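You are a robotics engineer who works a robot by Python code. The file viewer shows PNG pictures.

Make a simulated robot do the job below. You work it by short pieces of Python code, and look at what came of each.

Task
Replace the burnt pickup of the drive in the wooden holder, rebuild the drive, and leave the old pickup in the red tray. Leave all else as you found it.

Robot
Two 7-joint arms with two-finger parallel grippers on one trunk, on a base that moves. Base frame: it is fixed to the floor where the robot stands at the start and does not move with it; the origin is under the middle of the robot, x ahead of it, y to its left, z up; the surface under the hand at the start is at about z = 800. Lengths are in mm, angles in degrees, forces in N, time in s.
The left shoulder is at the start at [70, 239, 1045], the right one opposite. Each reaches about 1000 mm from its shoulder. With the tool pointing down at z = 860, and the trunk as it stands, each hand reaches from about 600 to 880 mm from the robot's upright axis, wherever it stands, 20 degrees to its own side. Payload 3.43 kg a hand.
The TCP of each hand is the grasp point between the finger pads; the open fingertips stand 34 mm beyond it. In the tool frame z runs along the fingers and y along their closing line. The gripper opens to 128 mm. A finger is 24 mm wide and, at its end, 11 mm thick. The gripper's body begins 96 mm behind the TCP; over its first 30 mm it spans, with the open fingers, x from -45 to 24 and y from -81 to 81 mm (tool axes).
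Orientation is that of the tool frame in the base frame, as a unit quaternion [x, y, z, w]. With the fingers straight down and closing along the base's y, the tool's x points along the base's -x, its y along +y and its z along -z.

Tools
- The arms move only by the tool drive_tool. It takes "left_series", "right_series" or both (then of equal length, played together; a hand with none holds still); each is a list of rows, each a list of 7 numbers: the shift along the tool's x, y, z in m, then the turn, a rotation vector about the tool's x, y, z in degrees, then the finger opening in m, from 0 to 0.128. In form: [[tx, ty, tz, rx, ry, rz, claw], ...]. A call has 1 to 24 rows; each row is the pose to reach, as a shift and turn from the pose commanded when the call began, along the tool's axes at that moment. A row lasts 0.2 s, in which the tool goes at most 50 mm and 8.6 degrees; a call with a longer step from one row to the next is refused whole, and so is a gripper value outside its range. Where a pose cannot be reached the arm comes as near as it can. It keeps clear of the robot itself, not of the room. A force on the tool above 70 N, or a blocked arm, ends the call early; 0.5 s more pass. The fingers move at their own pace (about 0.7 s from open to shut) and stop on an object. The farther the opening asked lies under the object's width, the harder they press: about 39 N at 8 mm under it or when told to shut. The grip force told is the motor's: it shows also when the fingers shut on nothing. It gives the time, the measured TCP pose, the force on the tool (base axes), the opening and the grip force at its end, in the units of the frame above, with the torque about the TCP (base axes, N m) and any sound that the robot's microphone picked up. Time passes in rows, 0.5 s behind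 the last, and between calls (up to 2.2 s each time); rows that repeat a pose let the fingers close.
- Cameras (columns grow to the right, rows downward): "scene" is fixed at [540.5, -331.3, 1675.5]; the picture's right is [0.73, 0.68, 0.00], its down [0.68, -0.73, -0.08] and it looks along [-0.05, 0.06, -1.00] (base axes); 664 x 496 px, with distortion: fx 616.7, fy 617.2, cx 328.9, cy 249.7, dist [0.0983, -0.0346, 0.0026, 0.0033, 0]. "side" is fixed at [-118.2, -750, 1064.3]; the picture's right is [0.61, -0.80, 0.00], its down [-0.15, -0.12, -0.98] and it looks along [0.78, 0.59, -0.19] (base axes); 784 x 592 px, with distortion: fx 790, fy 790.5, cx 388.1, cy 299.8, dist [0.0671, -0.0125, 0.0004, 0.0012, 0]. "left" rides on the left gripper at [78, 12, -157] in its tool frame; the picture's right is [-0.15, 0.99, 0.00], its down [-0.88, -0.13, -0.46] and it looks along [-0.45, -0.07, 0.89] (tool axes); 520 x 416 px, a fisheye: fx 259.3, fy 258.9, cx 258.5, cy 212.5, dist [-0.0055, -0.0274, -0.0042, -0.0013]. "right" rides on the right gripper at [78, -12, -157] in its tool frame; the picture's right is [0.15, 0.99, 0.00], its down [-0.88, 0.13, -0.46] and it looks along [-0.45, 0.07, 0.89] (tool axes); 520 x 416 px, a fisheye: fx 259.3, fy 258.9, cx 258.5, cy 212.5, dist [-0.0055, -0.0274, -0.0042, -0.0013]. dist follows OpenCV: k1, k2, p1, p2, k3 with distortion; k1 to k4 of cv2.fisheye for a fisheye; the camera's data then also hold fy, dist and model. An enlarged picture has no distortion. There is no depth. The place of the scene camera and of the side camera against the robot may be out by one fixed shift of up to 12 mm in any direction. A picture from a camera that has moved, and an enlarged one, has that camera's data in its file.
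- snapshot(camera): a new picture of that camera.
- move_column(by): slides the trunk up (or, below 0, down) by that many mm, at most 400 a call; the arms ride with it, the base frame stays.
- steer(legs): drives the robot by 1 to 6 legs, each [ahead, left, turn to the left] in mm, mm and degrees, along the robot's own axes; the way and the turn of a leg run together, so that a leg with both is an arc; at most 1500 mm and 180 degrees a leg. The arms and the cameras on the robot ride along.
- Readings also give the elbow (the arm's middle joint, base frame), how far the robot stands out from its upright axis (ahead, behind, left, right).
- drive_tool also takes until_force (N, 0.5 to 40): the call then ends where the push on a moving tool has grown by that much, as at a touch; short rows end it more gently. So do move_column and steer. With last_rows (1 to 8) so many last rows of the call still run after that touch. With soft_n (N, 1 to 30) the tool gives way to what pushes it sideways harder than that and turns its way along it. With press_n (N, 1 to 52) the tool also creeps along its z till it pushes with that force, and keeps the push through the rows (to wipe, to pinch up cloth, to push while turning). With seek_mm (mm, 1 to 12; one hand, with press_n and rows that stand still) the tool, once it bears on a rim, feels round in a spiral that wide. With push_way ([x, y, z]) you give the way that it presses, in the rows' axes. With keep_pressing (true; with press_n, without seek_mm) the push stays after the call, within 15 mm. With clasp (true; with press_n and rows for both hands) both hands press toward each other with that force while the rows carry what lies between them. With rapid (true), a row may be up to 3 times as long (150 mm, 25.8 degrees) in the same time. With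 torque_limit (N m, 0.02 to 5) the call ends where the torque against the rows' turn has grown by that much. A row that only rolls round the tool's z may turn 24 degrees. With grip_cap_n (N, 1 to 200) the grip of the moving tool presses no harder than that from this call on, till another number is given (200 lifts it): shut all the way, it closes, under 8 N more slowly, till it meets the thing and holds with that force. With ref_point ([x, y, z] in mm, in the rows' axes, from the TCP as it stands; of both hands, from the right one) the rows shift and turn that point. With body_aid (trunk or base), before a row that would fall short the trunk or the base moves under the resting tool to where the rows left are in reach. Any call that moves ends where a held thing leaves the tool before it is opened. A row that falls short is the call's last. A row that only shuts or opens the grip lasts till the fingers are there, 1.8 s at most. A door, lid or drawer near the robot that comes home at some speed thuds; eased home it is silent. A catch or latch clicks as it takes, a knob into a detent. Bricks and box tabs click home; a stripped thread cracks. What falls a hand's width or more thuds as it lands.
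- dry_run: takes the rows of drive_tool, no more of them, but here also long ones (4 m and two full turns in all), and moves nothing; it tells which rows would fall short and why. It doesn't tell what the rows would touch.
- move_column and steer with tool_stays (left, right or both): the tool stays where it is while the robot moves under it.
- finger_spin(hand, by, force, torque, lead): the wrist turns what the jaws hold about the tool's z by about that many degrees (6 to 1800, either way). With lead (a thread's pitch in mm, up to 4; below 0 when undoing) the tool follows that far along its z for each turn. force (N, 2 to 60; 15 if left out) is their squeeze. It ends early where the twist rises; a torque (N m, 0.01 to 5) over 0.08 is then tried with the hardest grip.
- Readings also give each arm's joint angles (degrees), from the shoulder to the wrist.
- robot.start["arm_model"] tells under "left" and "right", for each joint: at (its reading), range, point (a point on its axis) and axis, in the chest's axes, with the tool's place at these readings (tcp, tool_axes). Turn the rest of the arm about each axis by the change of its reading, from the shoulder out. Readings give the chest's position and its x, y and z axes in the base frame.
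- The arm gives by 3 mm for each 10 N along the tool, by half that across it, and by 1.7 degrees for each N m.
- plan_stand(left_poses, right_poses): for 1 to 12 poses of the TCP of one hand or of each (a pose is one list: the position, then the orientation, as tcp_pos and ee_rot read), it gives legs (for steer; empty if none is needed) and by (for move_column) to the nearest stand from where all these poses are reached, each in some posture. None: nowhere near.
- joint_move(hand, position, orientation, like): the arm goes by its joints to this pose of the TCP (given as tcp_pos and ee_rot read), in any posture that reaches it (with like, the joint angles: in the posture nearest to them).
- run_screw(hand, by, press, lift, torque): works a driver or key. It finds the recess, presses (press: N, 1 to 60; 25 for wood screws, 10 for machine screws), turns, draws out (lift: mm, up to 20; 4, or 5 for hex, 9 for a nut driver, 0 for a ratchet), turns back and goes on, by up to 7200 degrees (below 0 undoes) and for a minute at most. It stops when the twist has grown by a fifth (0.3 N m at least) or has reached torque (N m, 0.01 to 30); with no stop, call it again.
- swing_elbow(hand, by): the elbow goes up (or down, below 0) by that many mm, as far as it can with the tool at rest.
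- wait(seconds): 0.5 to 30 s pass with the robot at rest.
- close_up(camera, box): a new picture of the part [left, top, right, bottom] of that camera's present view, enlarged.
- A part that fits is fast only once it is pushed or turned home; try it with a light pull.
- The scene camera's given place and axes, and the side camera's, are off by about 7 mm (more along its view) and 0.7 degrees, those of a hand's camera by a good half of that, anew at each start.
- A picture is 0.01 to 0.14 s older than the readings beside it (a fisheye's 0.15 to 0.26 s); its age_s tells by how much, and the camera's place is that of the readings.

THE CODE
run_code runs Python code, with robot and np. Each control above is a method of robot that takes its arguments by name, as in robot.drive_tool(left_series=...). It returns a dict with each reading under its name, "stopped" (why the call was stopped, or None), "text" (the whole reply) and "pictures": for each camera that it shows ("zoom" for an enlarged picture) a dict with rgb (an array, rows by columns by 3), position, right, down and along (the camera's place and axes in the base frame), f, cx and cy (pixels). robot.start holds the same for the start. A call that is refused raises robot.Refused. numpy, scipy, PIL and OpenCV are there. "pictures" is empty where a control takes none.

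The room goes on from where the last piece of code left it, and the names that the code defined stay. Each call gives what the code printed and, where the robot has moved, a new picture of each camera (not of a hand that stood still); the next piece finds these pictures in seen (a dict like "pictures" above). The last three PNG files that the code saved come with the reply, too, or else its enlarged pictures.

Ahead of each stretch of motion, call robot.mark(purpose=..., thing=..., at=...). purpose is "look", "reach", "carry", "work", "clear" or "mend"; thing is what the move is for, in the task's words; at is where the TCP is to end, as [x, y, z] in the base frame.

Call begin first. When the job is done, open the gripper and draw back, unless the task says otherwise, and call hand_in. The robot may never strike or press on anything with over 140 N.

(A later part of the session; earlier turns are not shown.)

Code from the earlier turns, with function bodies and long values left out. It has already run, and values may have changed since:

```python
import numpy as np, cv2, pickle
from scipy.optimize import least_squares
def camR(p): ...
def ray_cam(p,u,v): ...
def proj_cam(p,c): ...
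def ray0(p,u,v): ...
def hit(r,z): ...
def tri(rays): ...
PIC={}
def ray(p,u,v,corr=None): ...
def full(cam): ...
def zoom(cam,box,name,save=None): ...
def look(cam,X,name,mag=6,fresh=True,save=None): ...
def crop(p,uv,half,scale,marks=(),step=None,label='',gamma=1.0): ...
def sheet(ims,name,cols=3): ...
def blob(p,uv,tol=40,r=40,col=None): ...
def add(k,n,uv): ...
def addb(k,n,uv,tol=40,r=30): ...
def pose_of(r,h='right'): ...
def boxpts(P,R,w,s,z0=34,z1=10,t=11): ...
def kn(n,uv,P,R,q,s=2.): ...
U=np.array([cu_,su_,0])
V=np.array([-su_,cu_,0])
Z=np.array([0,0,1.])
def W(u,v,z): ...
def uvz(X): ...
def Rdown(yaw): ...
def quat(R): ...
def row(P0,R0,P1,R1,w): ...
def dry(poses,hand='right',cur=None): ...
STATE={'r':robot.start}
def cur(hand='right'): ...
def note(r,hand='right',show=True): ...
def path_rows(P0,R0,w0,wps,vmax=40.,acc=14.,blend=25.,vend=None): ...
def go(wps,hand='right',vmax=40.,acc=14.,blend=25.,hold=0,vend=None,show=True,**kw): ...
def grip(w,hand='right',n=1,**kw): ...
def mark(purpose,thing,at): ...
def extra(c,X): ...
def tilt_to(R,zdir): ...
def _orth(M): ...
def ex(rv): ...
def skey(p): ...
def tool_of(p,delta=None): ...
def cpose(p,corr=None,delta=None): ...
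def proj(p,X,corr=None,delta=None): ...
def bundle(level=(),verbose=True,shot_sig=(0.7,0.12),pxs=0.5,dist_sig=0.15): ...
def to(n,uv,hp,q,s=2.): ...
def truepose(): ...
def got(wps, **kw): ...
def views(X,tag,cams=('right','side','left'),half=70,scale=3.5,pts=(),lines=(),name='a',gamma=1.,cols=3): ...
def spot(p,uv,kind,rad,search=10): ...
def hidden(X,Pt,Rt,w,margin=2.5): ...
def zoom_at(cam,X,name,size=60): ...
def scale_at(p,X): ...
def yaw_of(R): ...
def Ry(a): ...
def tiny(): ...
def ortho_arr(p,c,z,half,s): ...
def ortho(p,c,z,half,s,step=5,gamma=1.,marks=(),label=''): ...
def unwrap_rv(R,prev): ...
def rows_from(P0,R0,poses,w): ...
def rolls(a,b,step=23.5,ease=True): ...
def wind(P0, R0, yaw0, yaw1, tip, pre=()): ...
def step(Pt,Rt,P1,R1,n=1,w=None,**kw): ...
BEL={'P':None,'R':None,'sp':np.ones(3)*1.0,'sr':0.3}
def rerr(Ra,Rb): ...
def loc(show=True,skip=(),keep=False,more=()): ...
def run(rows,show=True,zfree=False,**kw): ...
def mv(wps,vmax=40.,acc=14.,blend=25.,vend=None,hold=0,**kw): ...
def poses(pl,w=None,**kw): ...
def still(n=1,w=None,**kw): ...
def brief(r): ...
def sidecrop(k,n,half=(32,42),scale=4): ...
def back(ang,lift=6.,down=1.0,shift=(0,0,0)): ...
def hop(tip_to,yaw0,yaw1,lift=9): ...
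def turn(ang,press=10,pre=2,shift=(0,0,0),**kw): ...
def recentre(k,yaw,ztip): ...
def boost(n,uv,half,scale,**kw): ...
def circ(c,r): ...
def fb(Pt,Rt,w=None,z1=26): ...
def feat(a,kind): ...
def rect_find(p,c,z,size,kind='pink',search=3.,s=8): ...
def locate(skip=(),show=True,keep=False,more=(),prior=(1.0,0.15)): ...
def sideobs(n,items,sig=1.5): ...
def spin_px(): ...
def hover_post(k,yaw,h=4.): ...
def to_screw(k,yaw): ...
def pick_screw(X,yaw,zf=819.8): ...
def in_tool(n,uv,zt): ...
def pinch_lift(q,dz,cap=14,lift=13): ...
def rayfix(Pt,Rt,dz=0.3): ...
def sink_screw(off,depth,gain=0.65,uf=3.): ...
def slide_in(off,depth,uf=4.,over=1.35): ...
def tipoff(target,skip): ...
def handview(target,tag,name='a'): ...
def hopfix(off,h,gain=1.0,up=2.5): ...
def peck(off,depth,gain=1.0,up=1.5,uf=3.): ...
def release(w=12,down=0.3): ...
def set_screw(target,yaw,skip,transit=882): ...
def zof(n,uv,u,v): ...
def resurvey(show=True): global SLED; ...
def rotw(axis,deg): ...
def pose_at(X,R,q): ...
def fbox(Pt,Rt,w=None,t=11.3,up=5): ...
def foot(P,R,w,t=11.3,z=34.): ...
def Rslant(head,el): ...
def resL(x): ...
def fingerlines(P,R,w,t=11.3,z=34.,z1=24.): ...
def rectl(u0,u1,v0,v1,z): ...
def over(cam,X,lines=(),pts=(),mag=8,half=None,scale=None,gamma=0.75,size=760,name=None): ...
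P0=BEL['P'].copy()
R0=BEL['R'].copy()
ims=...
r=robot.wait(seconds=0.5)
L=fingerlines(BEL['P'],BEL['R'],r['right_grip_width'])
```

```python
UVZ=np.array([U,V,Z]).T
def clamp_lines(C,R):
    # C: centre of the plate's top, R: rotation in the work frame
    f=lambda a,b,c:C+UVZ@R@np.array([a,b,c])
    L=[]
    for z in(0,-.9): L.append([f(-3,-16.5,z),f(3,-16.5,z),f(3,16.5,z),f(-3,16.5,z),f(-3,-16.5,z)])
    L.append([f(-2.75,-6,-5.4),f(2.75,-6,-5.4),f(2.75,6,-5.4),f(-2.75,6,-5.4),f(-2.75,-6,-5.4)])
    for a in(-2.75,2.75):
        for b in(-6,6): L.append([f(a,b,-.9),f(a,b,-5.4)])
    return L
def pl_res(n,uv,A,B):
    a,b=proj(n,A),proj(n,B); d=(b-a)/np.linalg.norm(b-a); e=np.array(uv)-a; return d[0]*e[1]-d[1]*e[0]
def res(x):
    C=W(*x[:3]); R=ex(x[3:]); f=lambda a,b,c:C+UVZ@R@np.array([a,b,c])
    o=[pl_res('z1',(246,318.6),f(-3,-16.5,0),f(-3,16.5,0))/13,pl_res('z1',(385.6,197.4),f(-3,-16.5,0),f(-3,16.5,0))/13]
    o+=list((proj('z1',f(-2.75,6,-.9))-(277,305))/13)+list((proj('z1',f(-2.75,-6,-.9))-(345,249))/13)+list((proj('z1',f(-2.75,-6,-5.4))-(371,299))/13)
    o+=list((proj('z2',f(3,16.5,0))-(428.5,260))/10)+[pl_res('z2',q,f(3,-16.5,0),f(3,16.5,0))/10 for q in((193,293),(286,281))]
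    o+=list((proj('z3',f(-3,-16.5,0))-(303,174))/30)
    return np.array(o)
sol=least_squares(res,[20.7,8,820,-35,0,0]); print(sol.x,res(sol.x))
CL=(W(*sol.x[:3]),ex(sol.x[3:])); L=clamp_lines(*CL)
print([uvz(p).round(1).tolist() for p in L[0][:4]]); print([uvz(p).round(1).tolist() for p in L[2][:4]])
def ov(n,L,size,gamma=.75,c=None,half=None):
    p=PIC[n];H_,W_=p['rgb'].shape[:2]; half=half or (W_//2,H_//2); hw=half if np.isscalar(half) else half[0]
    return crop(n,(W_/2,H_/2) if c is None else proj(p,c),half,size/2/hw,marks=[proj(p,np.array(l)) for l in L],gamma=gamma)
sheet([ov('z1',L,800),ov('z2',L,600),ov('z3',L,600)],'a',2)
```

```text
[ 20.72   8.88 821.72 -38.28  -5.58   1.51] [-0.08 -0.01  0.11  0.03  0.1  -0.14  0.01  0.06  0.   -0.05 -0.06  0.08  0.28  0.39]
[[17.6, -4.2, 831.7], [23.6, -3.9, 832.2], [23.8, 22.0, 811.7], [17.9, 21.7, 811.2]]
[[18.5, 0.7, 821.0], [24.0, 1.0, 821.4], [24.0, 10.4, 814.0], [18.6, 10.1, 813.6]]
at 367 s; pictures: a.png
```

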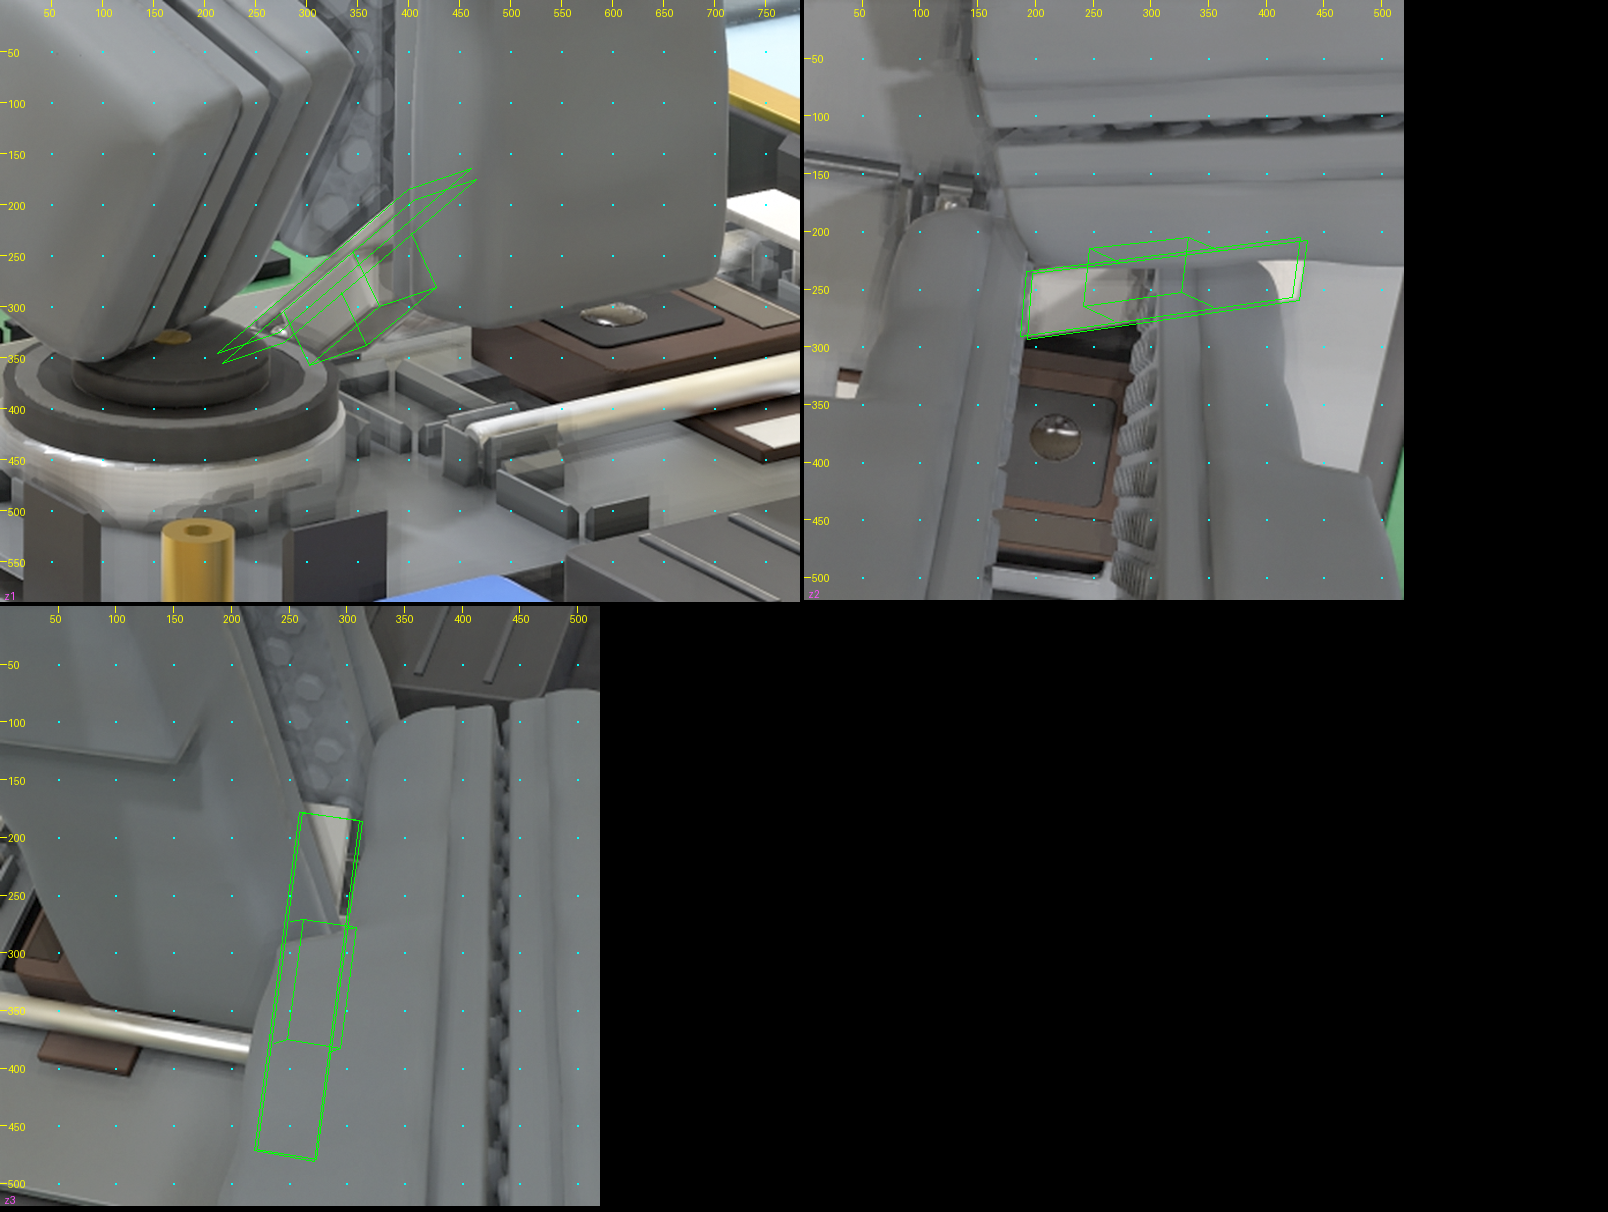

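```python
mark('mend','front clamp',W(27.5,0.4,855))
rows=[[0,0,0,0,0,0,w/1000] for w in (13,16.2,19.4,22.6,26,32,40,46,46)]
r=run(rows)
BEL.update(P=W(27.5,0.3,855),sp=np.array([.6,.6,1.5]),sr=0.2)
loc(show=2)
L=fingerlines(BEL['P'],BEL['R'],r['right_grip_width'])
sheet([over('side',W(22,3,818),[],mag=12,size=1100,name='z1')],'a')
sheet([over('right',W(24,3,818),[],mag=6,size=800,name='z2'),over('left',W(28,0,818),[],mag=6,size=800,name='z3')],'b',2)
```

```text
t369.9 P [ 463.  -347.2  858.7] uvz [ 29.19  -0.05 858.7 ] rot(u,v,z) [0.43 0.19 0.43] w 45.7 gf 0.1 F [-0.3, -0.9, -0.7] T [-0.05, 0.01, 0.0] | stop: None ["right joints allow a turn about the tool's z of: [290.0, -70.0]"]
rejected w1 0.0
  located [ 28.46   0.69 858.22] lean(u,v) [-0.13  0.38] yaw 0.68 delta [ 0.99 -0.3  -0.17  0.05 -0.13 -0.14] pinR:0.08 bC:0.15 f1:0.09 f2:0.10 f5:0.15
  vs belief [0.96 0.39 3.22] [0.11 0.07 0.18]
at 370 s; pictures: scene, right, side, a.png, b.png
```

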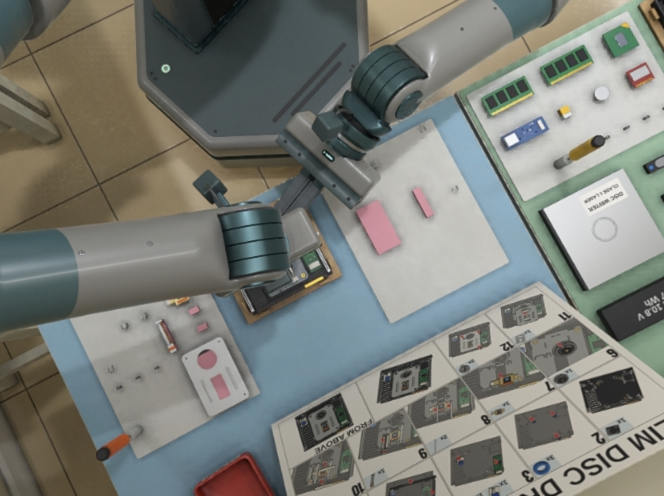

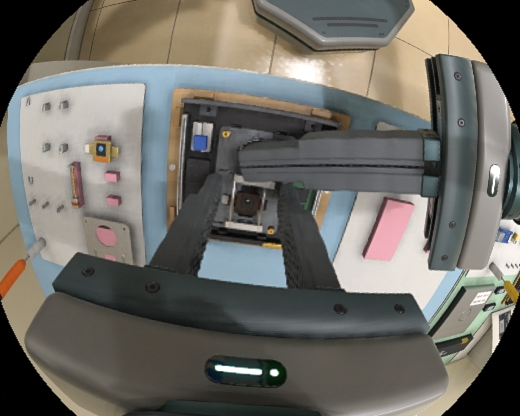

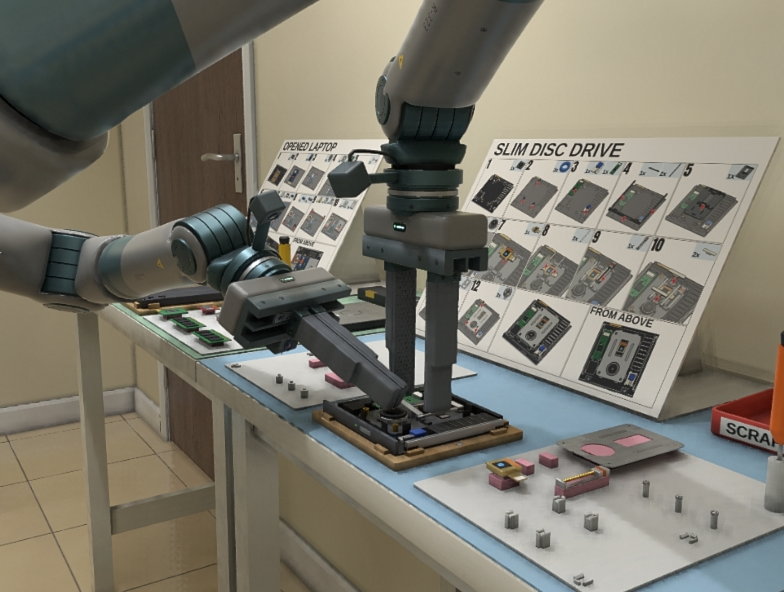

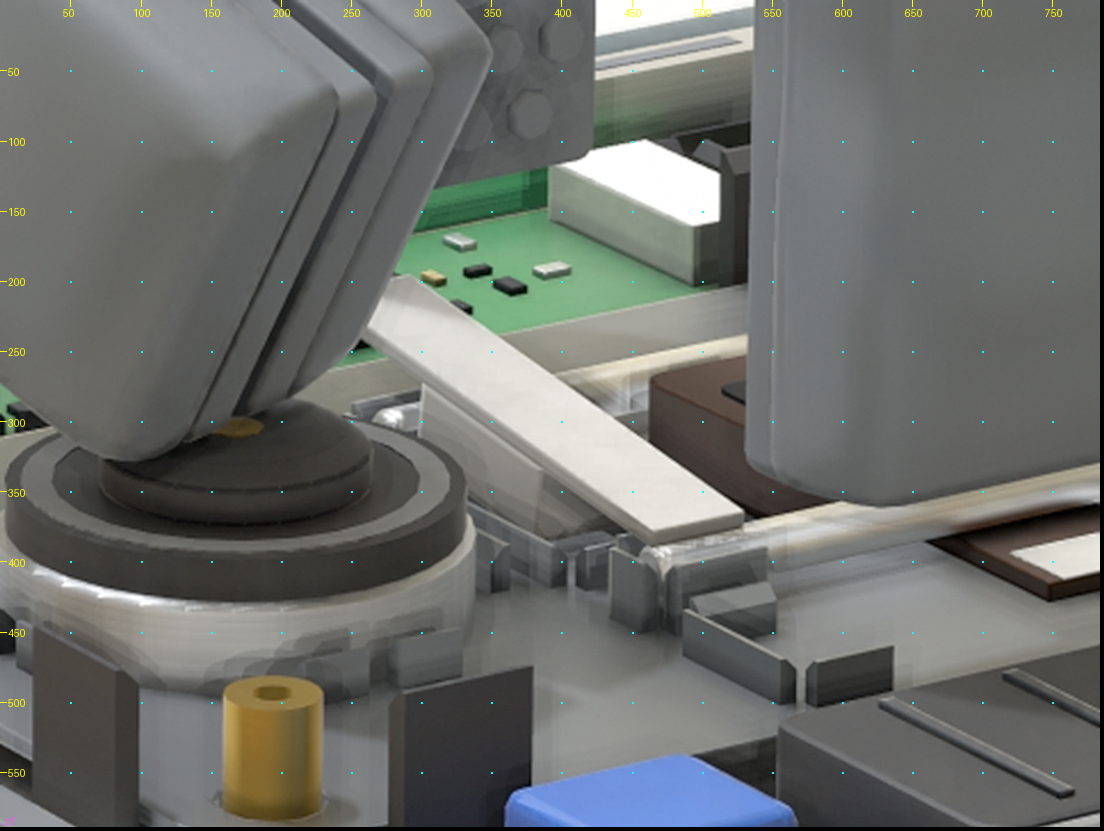

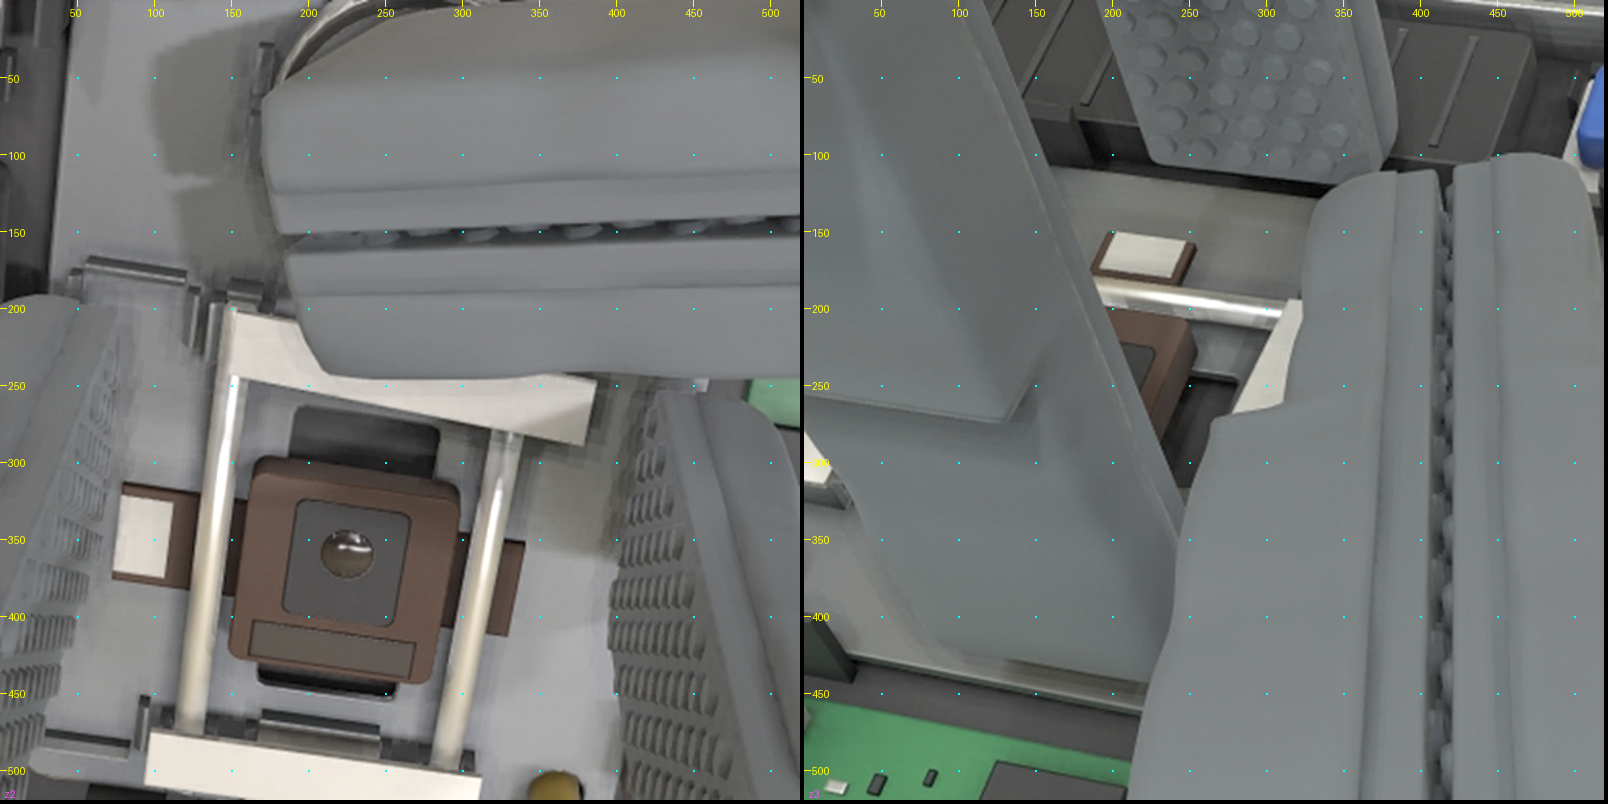

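```python
def fit_clamp(obs,x0):
    def res(x):
        C=W(*x[:3]); R=ex(x[3:]); o=[]
        for n,q,uv in obs:
            X=C+UVZ@R@np.array(q,float); o+=list((proj(n,X)-np.array(uv))/scale_h(n,X))
        return np.array(o)
    s=least_squares(res,x0); print('clamp',s.x,'res',res(s.x)); return W(*s.x[:3]),ex(s.x[3:])
def scale_h(n,X):
    o,R=cpose(PIC[n]); return np.linalg.norm(proj(n,X+R[:,0])-proj(n,X))
CL=fit_clamp([('z1',(-3,-16.5,0),(464.7,378.5)),('z1',(3,-16.5,0),(528.9,365.6)),('z1',(3,16.5,0),(295,197.4)),('z2',(3,16.5,0),(379,289.3)),('z2',(-3,16.5,0),(387.5,247)),('z2',(-3,-16.5,0),(153.4,202.2)),('z2',(3,-16.5,0),(149.5,243))],[20.7,3,819,8,0,0])
L=clamp_lines(*CL); print([uvz(p).round(1).tolist() for p in L[0][:4]])
look('side',W(21,-14,815),'z4',24); look('right',W(21,-14,815),'z5',16)
sheet([ortho('z4',(21,-14),815.5,(8,8),44,step=2,gamma=.7),ortho('z5',(21,-14),815.5,(8,8),44,step=2,gamma=.7),ov('z4',[],700),ov('z1',L,700)],'a',2)
```

```text
clamp [ 20.8    3.29 818.84   6.84  -0.4   -0.28] res [ 0.03  0.08  0.11 -0.05 -0.26  0.07  0.13  0.    0.15  0.28 -0.05 -0.07 -0.29 -0.08]
[[17.7, -13.1, 816.9], [23.7, -13.1, 816.9], [23.9, 19.7, 820.8], [17.9, 19.7, 820.8]]
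at 370 s; pictures: a.png
```

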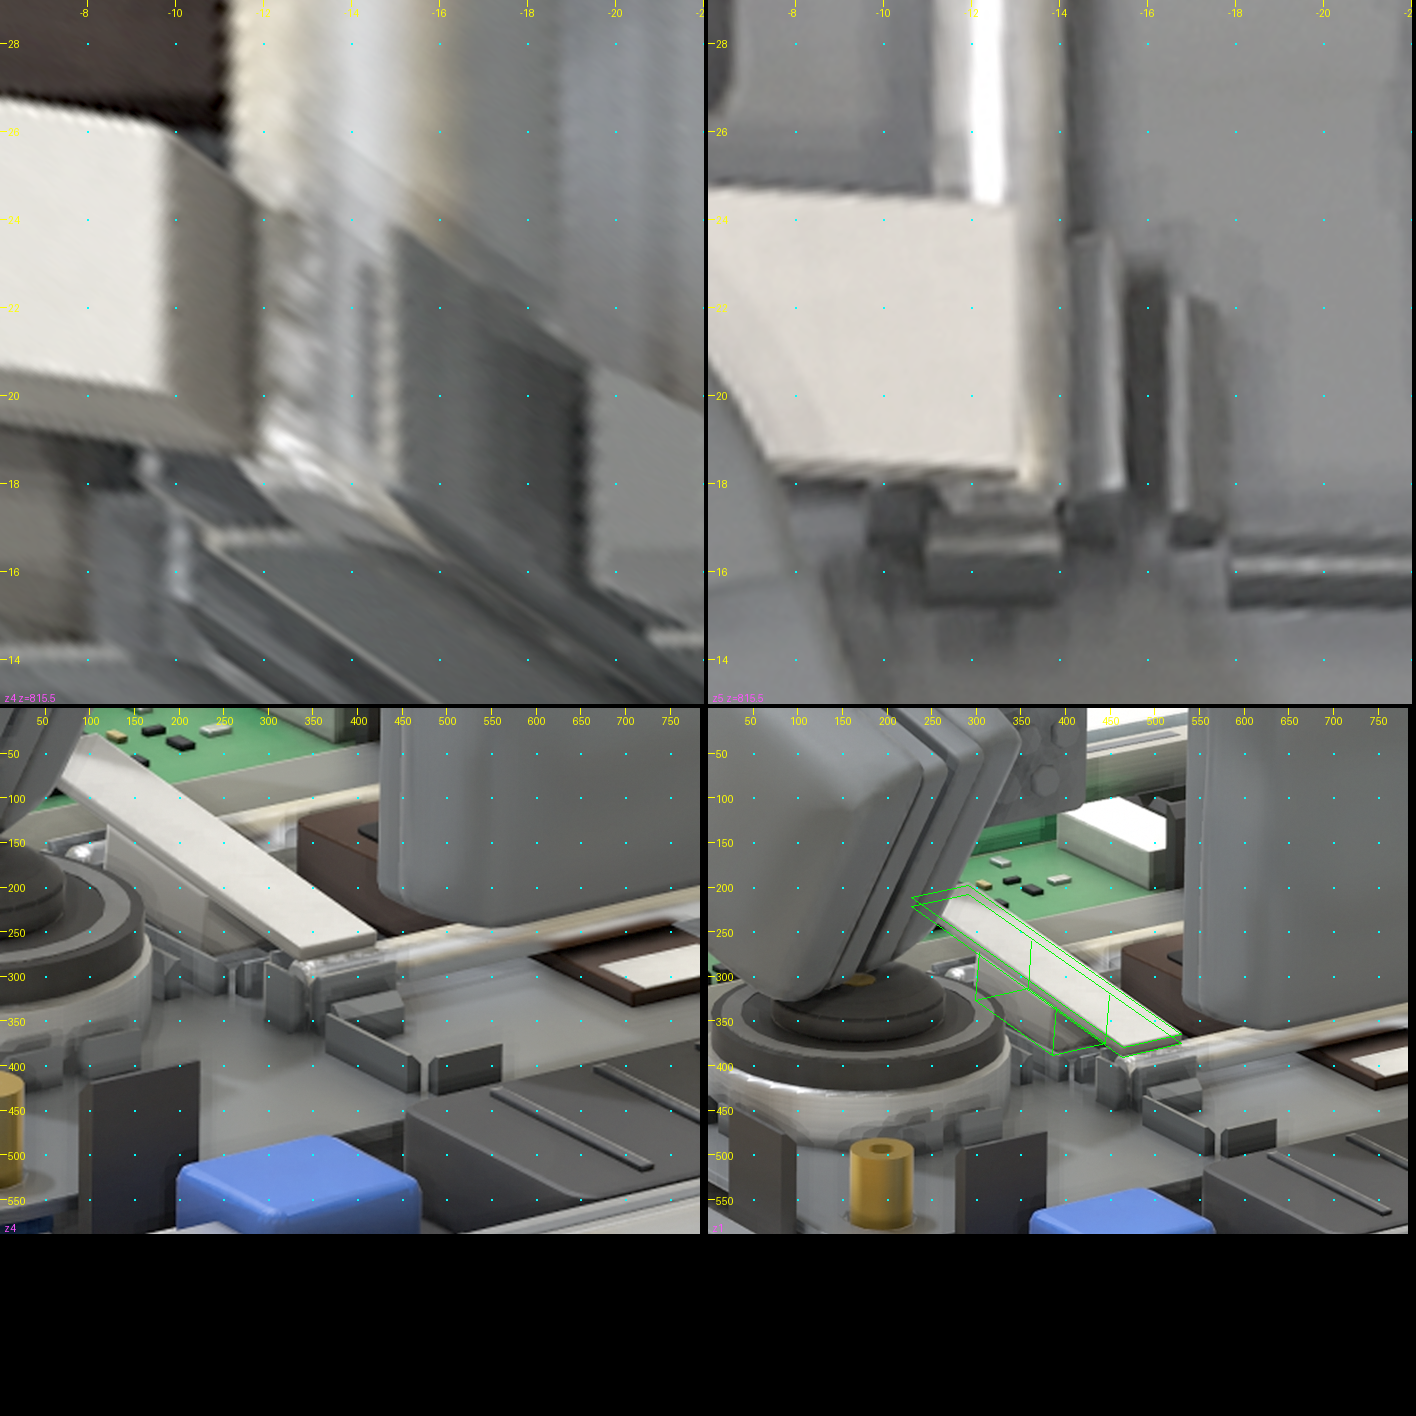

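```python
mark('mend','front clamp',W(27,0.3,848.8))
r=mv([(W(27.0,0.3,848.85),Ry(0),43)],hold=3,acc=8,vend=1.5)
loc()
L=fingerlines(BEL['P'],BEL['R'],r['right_grip_width'])
sheet([over('side',W(26,-5,818),L,mag=12,size=900),over('right',W(24,0,817),L,mag=6,size=700)],'a',2)
```

```text
t371.2 P [ 460.8 -346.4  849. ] uvz [ 26.85  -0.05 849.  ] rot(u,v,z) [-0.64 -0.35 -0.49] w 43.2 gf 0.1 F [2.3, -1.5, 10.1] T [-0.22, 0.06, 0.06] | stop: None ["right joints allow a turn about the tool's z of: [290.0, -70.0]"]
  located [ 26.96  -0.12 849.07] lean(u,v) [ 0.17 -0.52] yaw -0.24 delta [ 0.07  0.98 -1.07 -0.27 -0.06 -0.22] pinR:0.02 f1:0.03 f2:0.10
  vs belief [-0.04 -0.42  0.22] [-0.52 -0.17 -0.24]
at 371 s; pictures: scene, right, side, a.png
```

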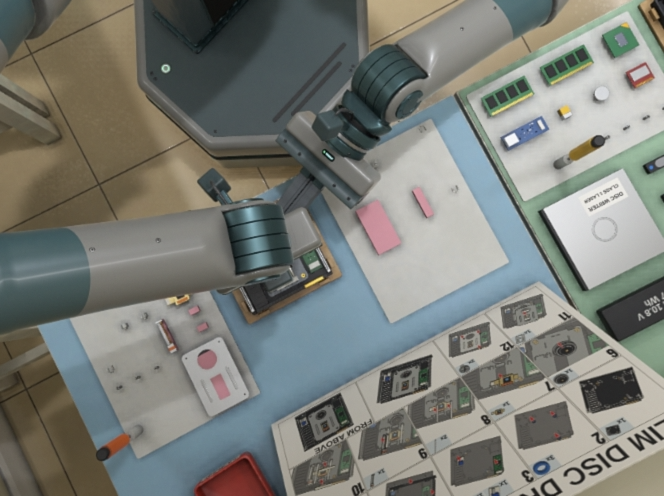

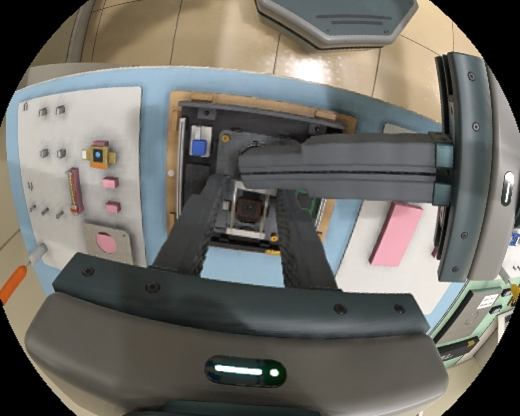

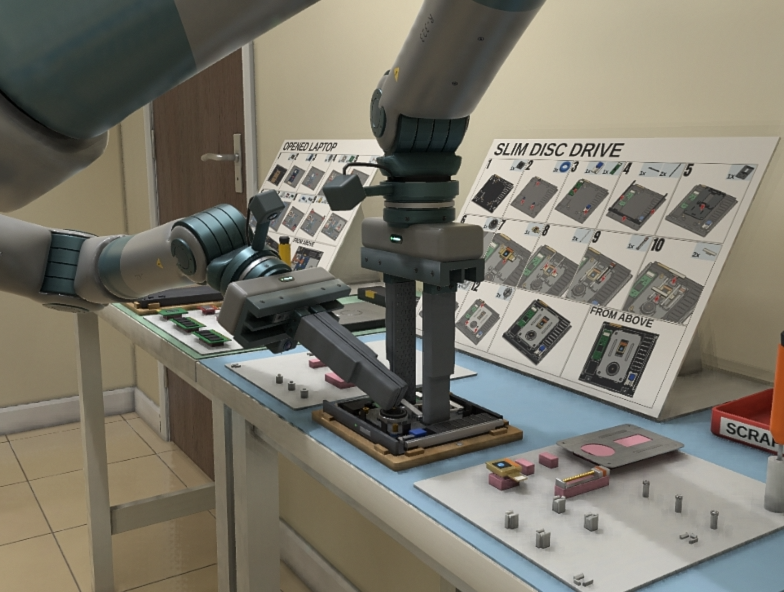

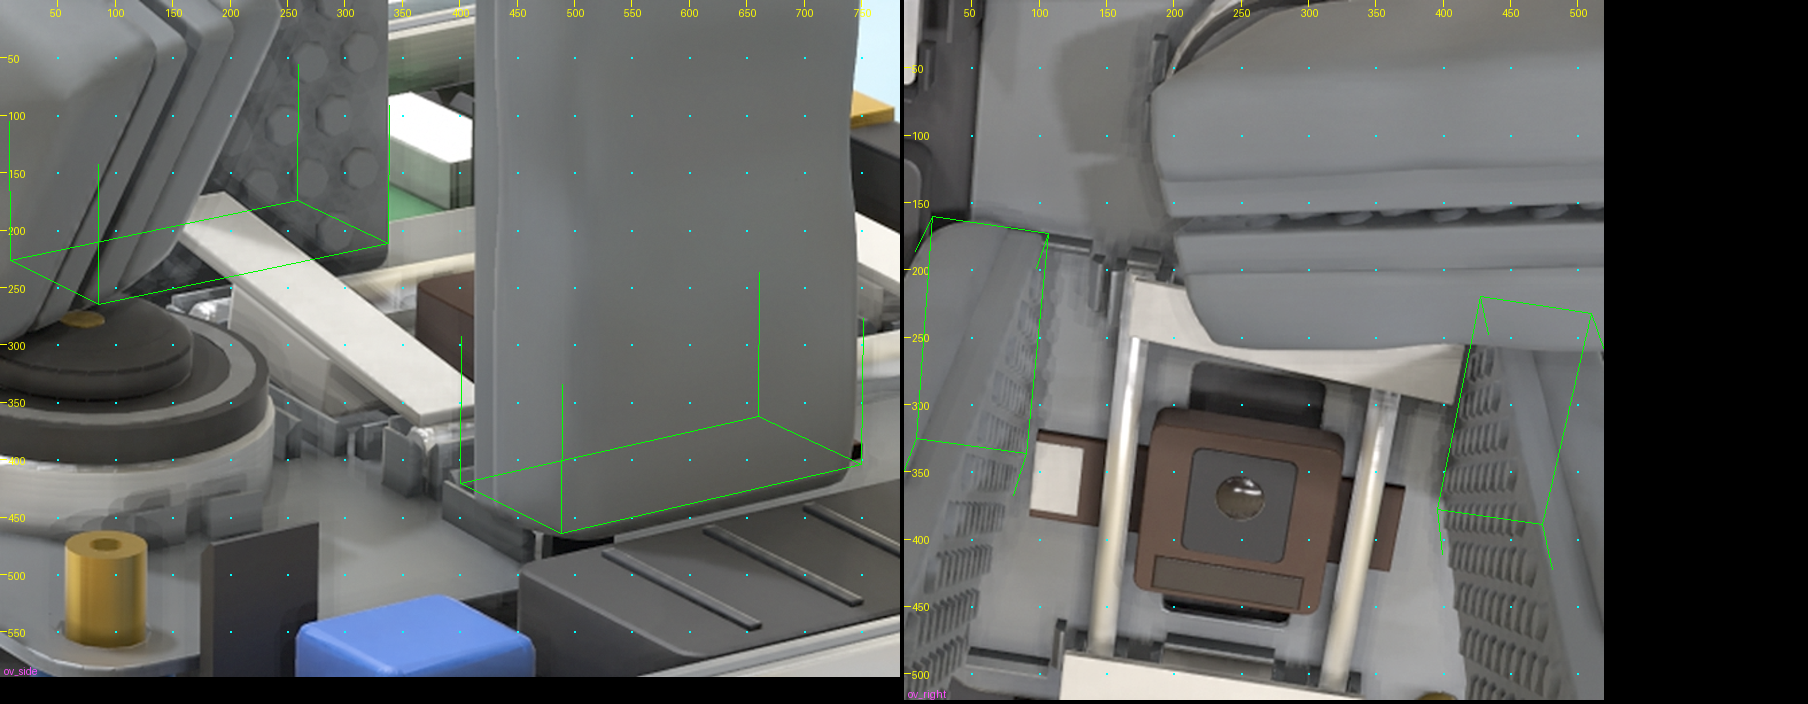

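```python
BEL['P']=W(26.7,-0.2,845.3)
r=mv([(W(27.0,0.3,848.8),Ry(0),43)],hold=3,acc=6,vend=1.0)
BEL['sp']=np.array([.6,.6,.8])
loc()
L=fingerlines(BEL['P'],BEL['R'],r['right_grip_width'])
sheet([over('side',W(26,-5,818),L,mag=12,size=900),over('right',W(24,0,817),L,mag=6,size=700)],'a',2)
print(r.get('right_mean force'),r['left_ft_force'])
```

```text
t372.3 P [ 460.8 -346.5  849.5] uvz [ 26.88  -0.15 849.5 ] rot(u,v,z) [-0.25  0.07 -0.38] w 43.1 gf 0.7 F [1.5, -1.5, 4.2] T [-0.12, 0.02, 0.05] | stop: None ["right joints allow a turn about the tool's z of: [290.0, -70.0]"]
  located [ 26.92  -0.31 849.4 ] lean(u,v) [-0.02 -0.11] yaw -0.17 delta [ 1.26  0.16 -0.66 -0.17 -0.06 -0.29] pinR:0.02 f1:0.05 f2:0.10
  vs belief [-0.08 -0.61  0.6 ] [-0.11  0.02 -0.17]
[0.83, -1.69, 4.35] [-0.5, 0.4, 3.5]
at 372 s; pictures: scene, side, a.png
```

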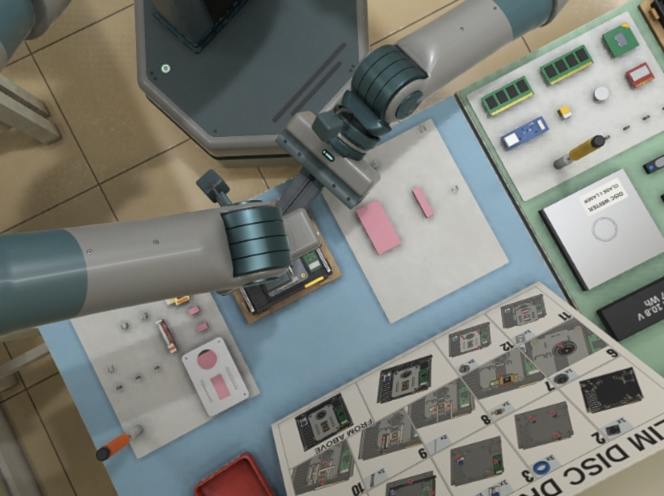

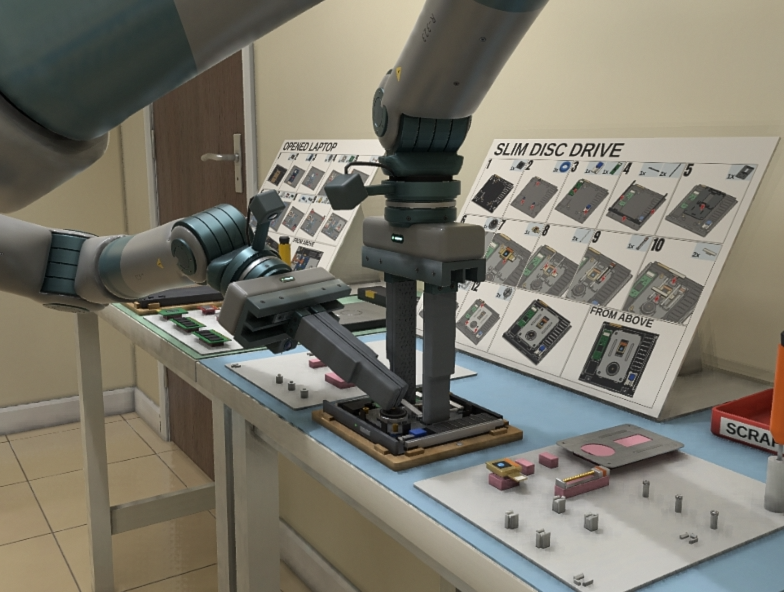

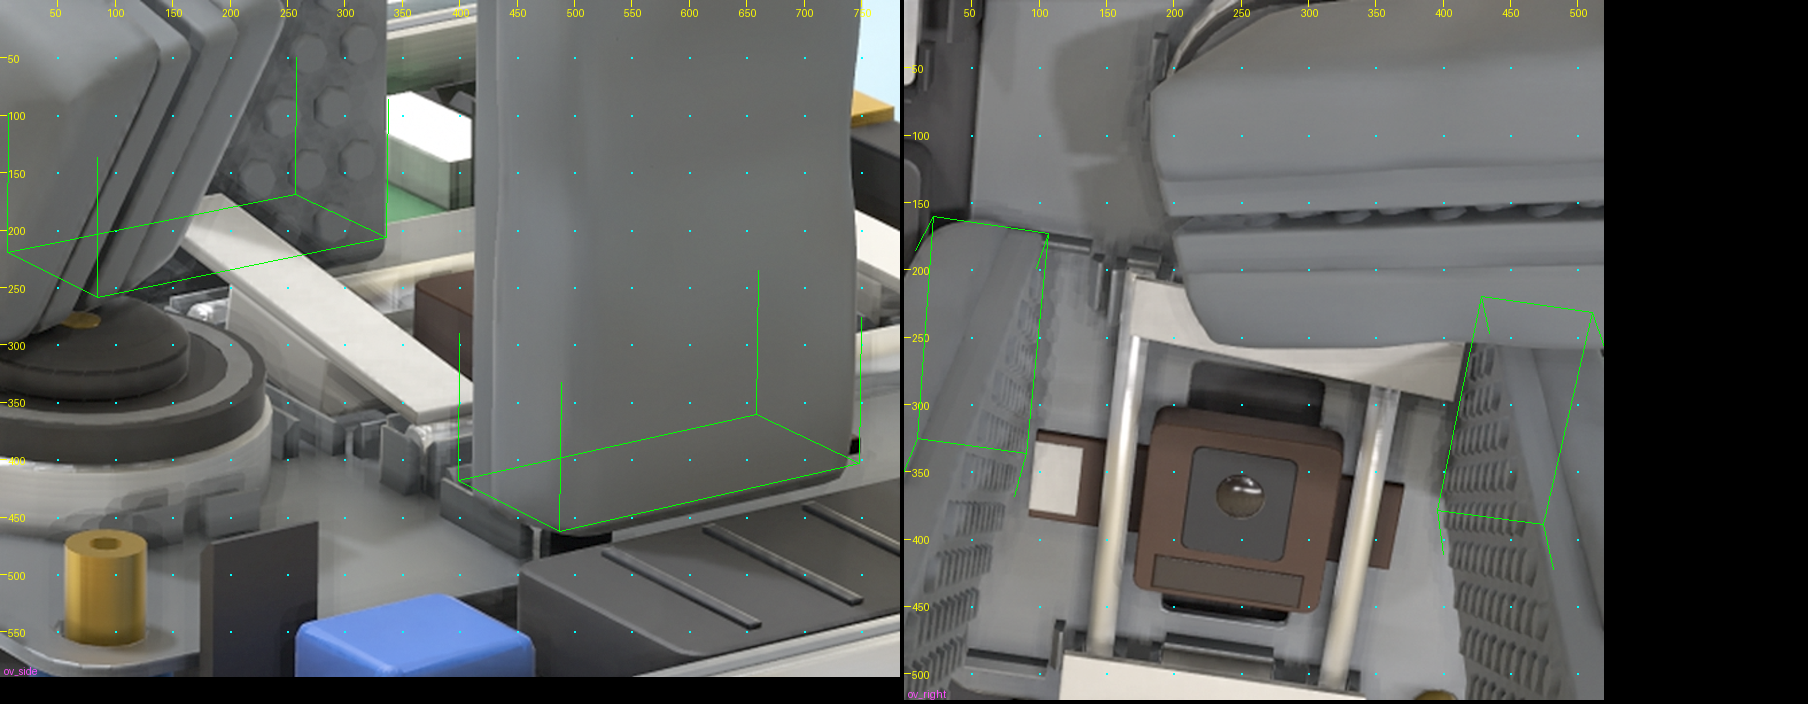

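```python
Pb=BEL['P'].copy()
BEL['P']=W(26.6,0.1,845.6)
r=mv([(W(26.8,0.25,848.55),Ry(0),43)],hold=3,acc=6,vend=1.0)
BEL['sp']=np.array([.6,.6,.4])
loc()
L=fingerlines(BEL['P'],BEL['R'],r['right_grip_width'])
sheet([over('side',W(26,-5,818),L,mag=12,size=900),over('right',W(24,0,817),L,mag=6,size=700)],'a',2)
print(r.get('right_mean force'),r['left_ft_force'])
```

```text
t373.4 P [ 460.6 -346.5  850.4] uvz [ 26.69  -0.21 850.4 ] rot(u,v,z) [ 0.02 -0.11 -0.02] w 43.0 gf 0.0 F [-0.1, -0.6, 0.6] T [0.01, 0.01, -0.01] | stop: None ["right joints allow a turn about the tool's z of: [290.0, -70.0]"]
  located [ 26.86  -0.02 850.42] lean(u,v) [ 0.03 -0.02] yaw 0.12 delta [ 0.67  1.16 -0.33 -0.03 -0.03 -0.09] pinR:0.05 f1:0.05 f2:0.17 f5:0.17
  vs belief [ 0.06 -0.27  1.87] [-0.02 -0.03  0.12]
[0.03, -0.19, 0.32] [-0.2, 0.1, 2.4]
at 373 s; pictures: scene, side, a.png
```

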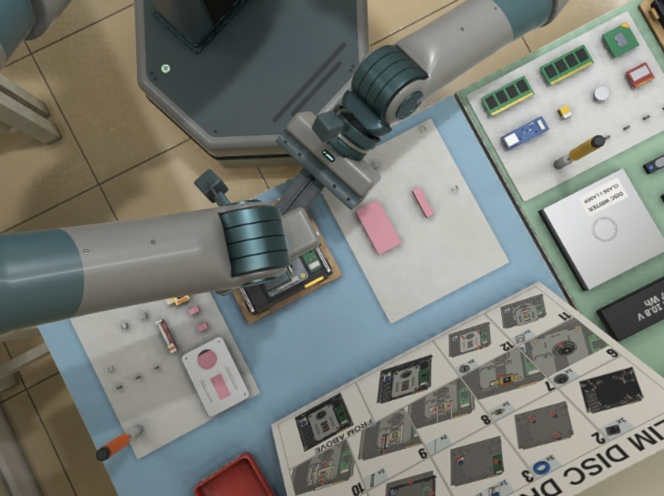

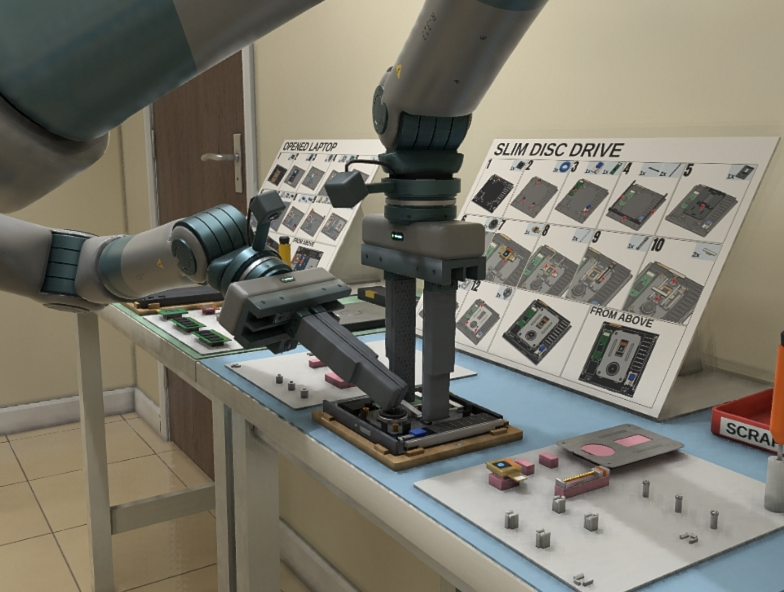

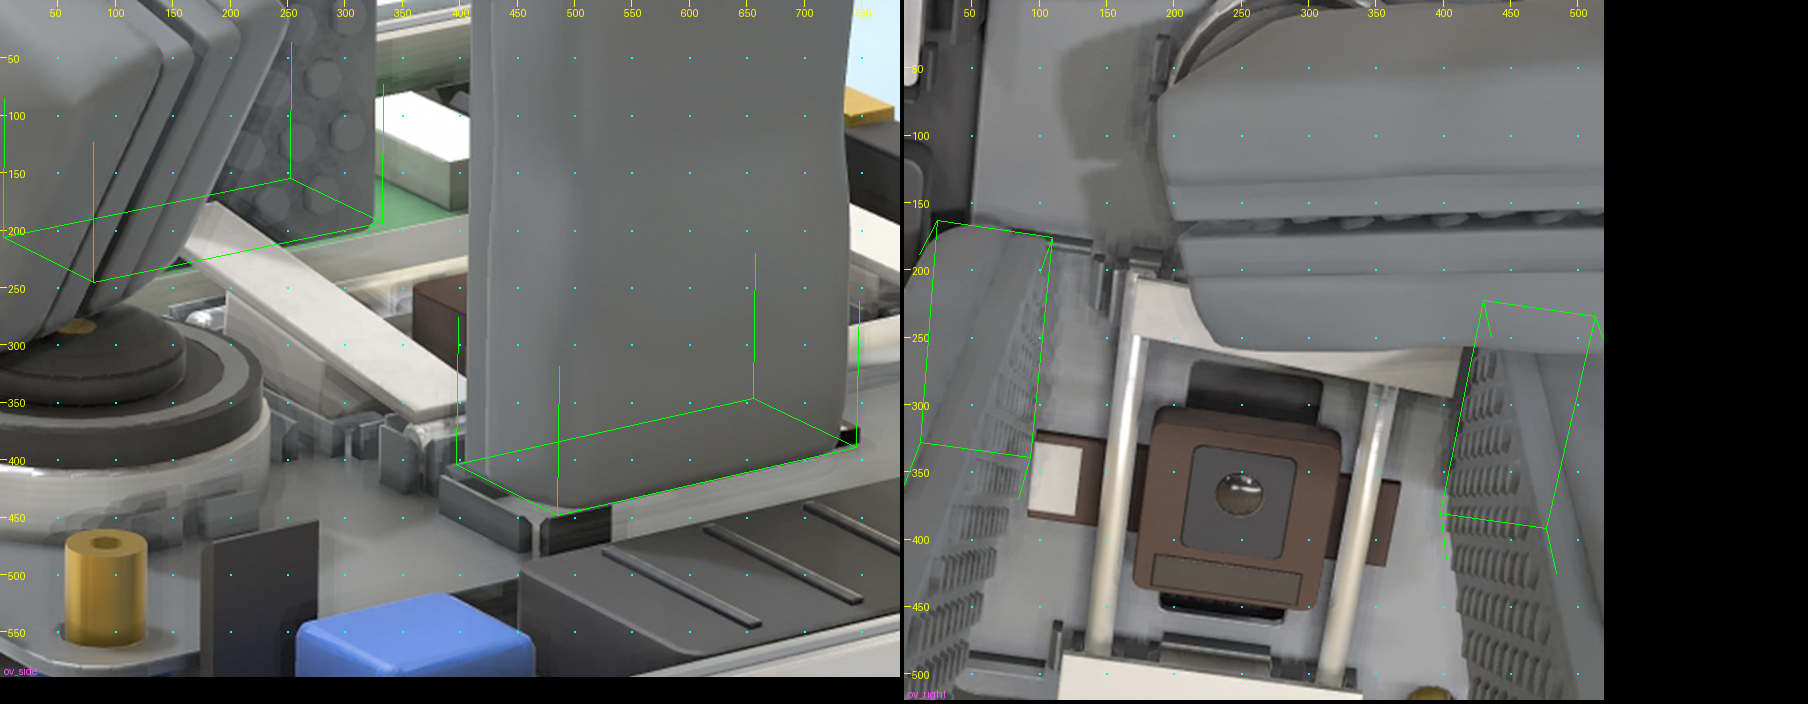

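```python
r=poses([(W(26.8,0.2,849.6),Ry(0)),(W(26.8,0.3,848.75),Ry(0)),(W(26.8,0.3,848.75),Ry(0)),(W(26.8,0.3,848.75),Ry(0))],until_force=1.5)
loc()
L=fingerlines(BEL['P'],BEL['R'],r['right_grip_width'])
sheet([over('side',W(26,-5,818),L,mag=12,size=900),over('right',W(24,0,817),L,mag=6,size=700)],'a',2)
print(r.get('right_mean force'),r['left_ft_force'])
```

```text
t374.4 P [ 459.7 -344.9  850.1] uvz [ 25.3    0.98 850.1 ] rot(u,v,z) [ 0.02 -0.11 -0.02] w 43.0 gf 0.1 F [0.1, -1.0, 0.0] T [-0.02, 0.03, 0.0] | stop: None ["right joints allow a turn about the tool's z of: [290.0, -70.0]"]
  located [ 26.24   0.28 849.37] lean(u,v) [ 0.   -0.02] yaw 0.13 delta [-0.62  0.33 -1.43  0.1  -0.06 -0.02] pinR:0.06 f1:0.08 f2:0.13 f5:0.26
  vs belief [-0.56 -0.02  0.62] [-0.02 -0.    0.13]
[-0.32, 0.09, 0.0] [-0.6, 0.5, 2.8]
at 374 s; pictures: scene, side, a.png
```

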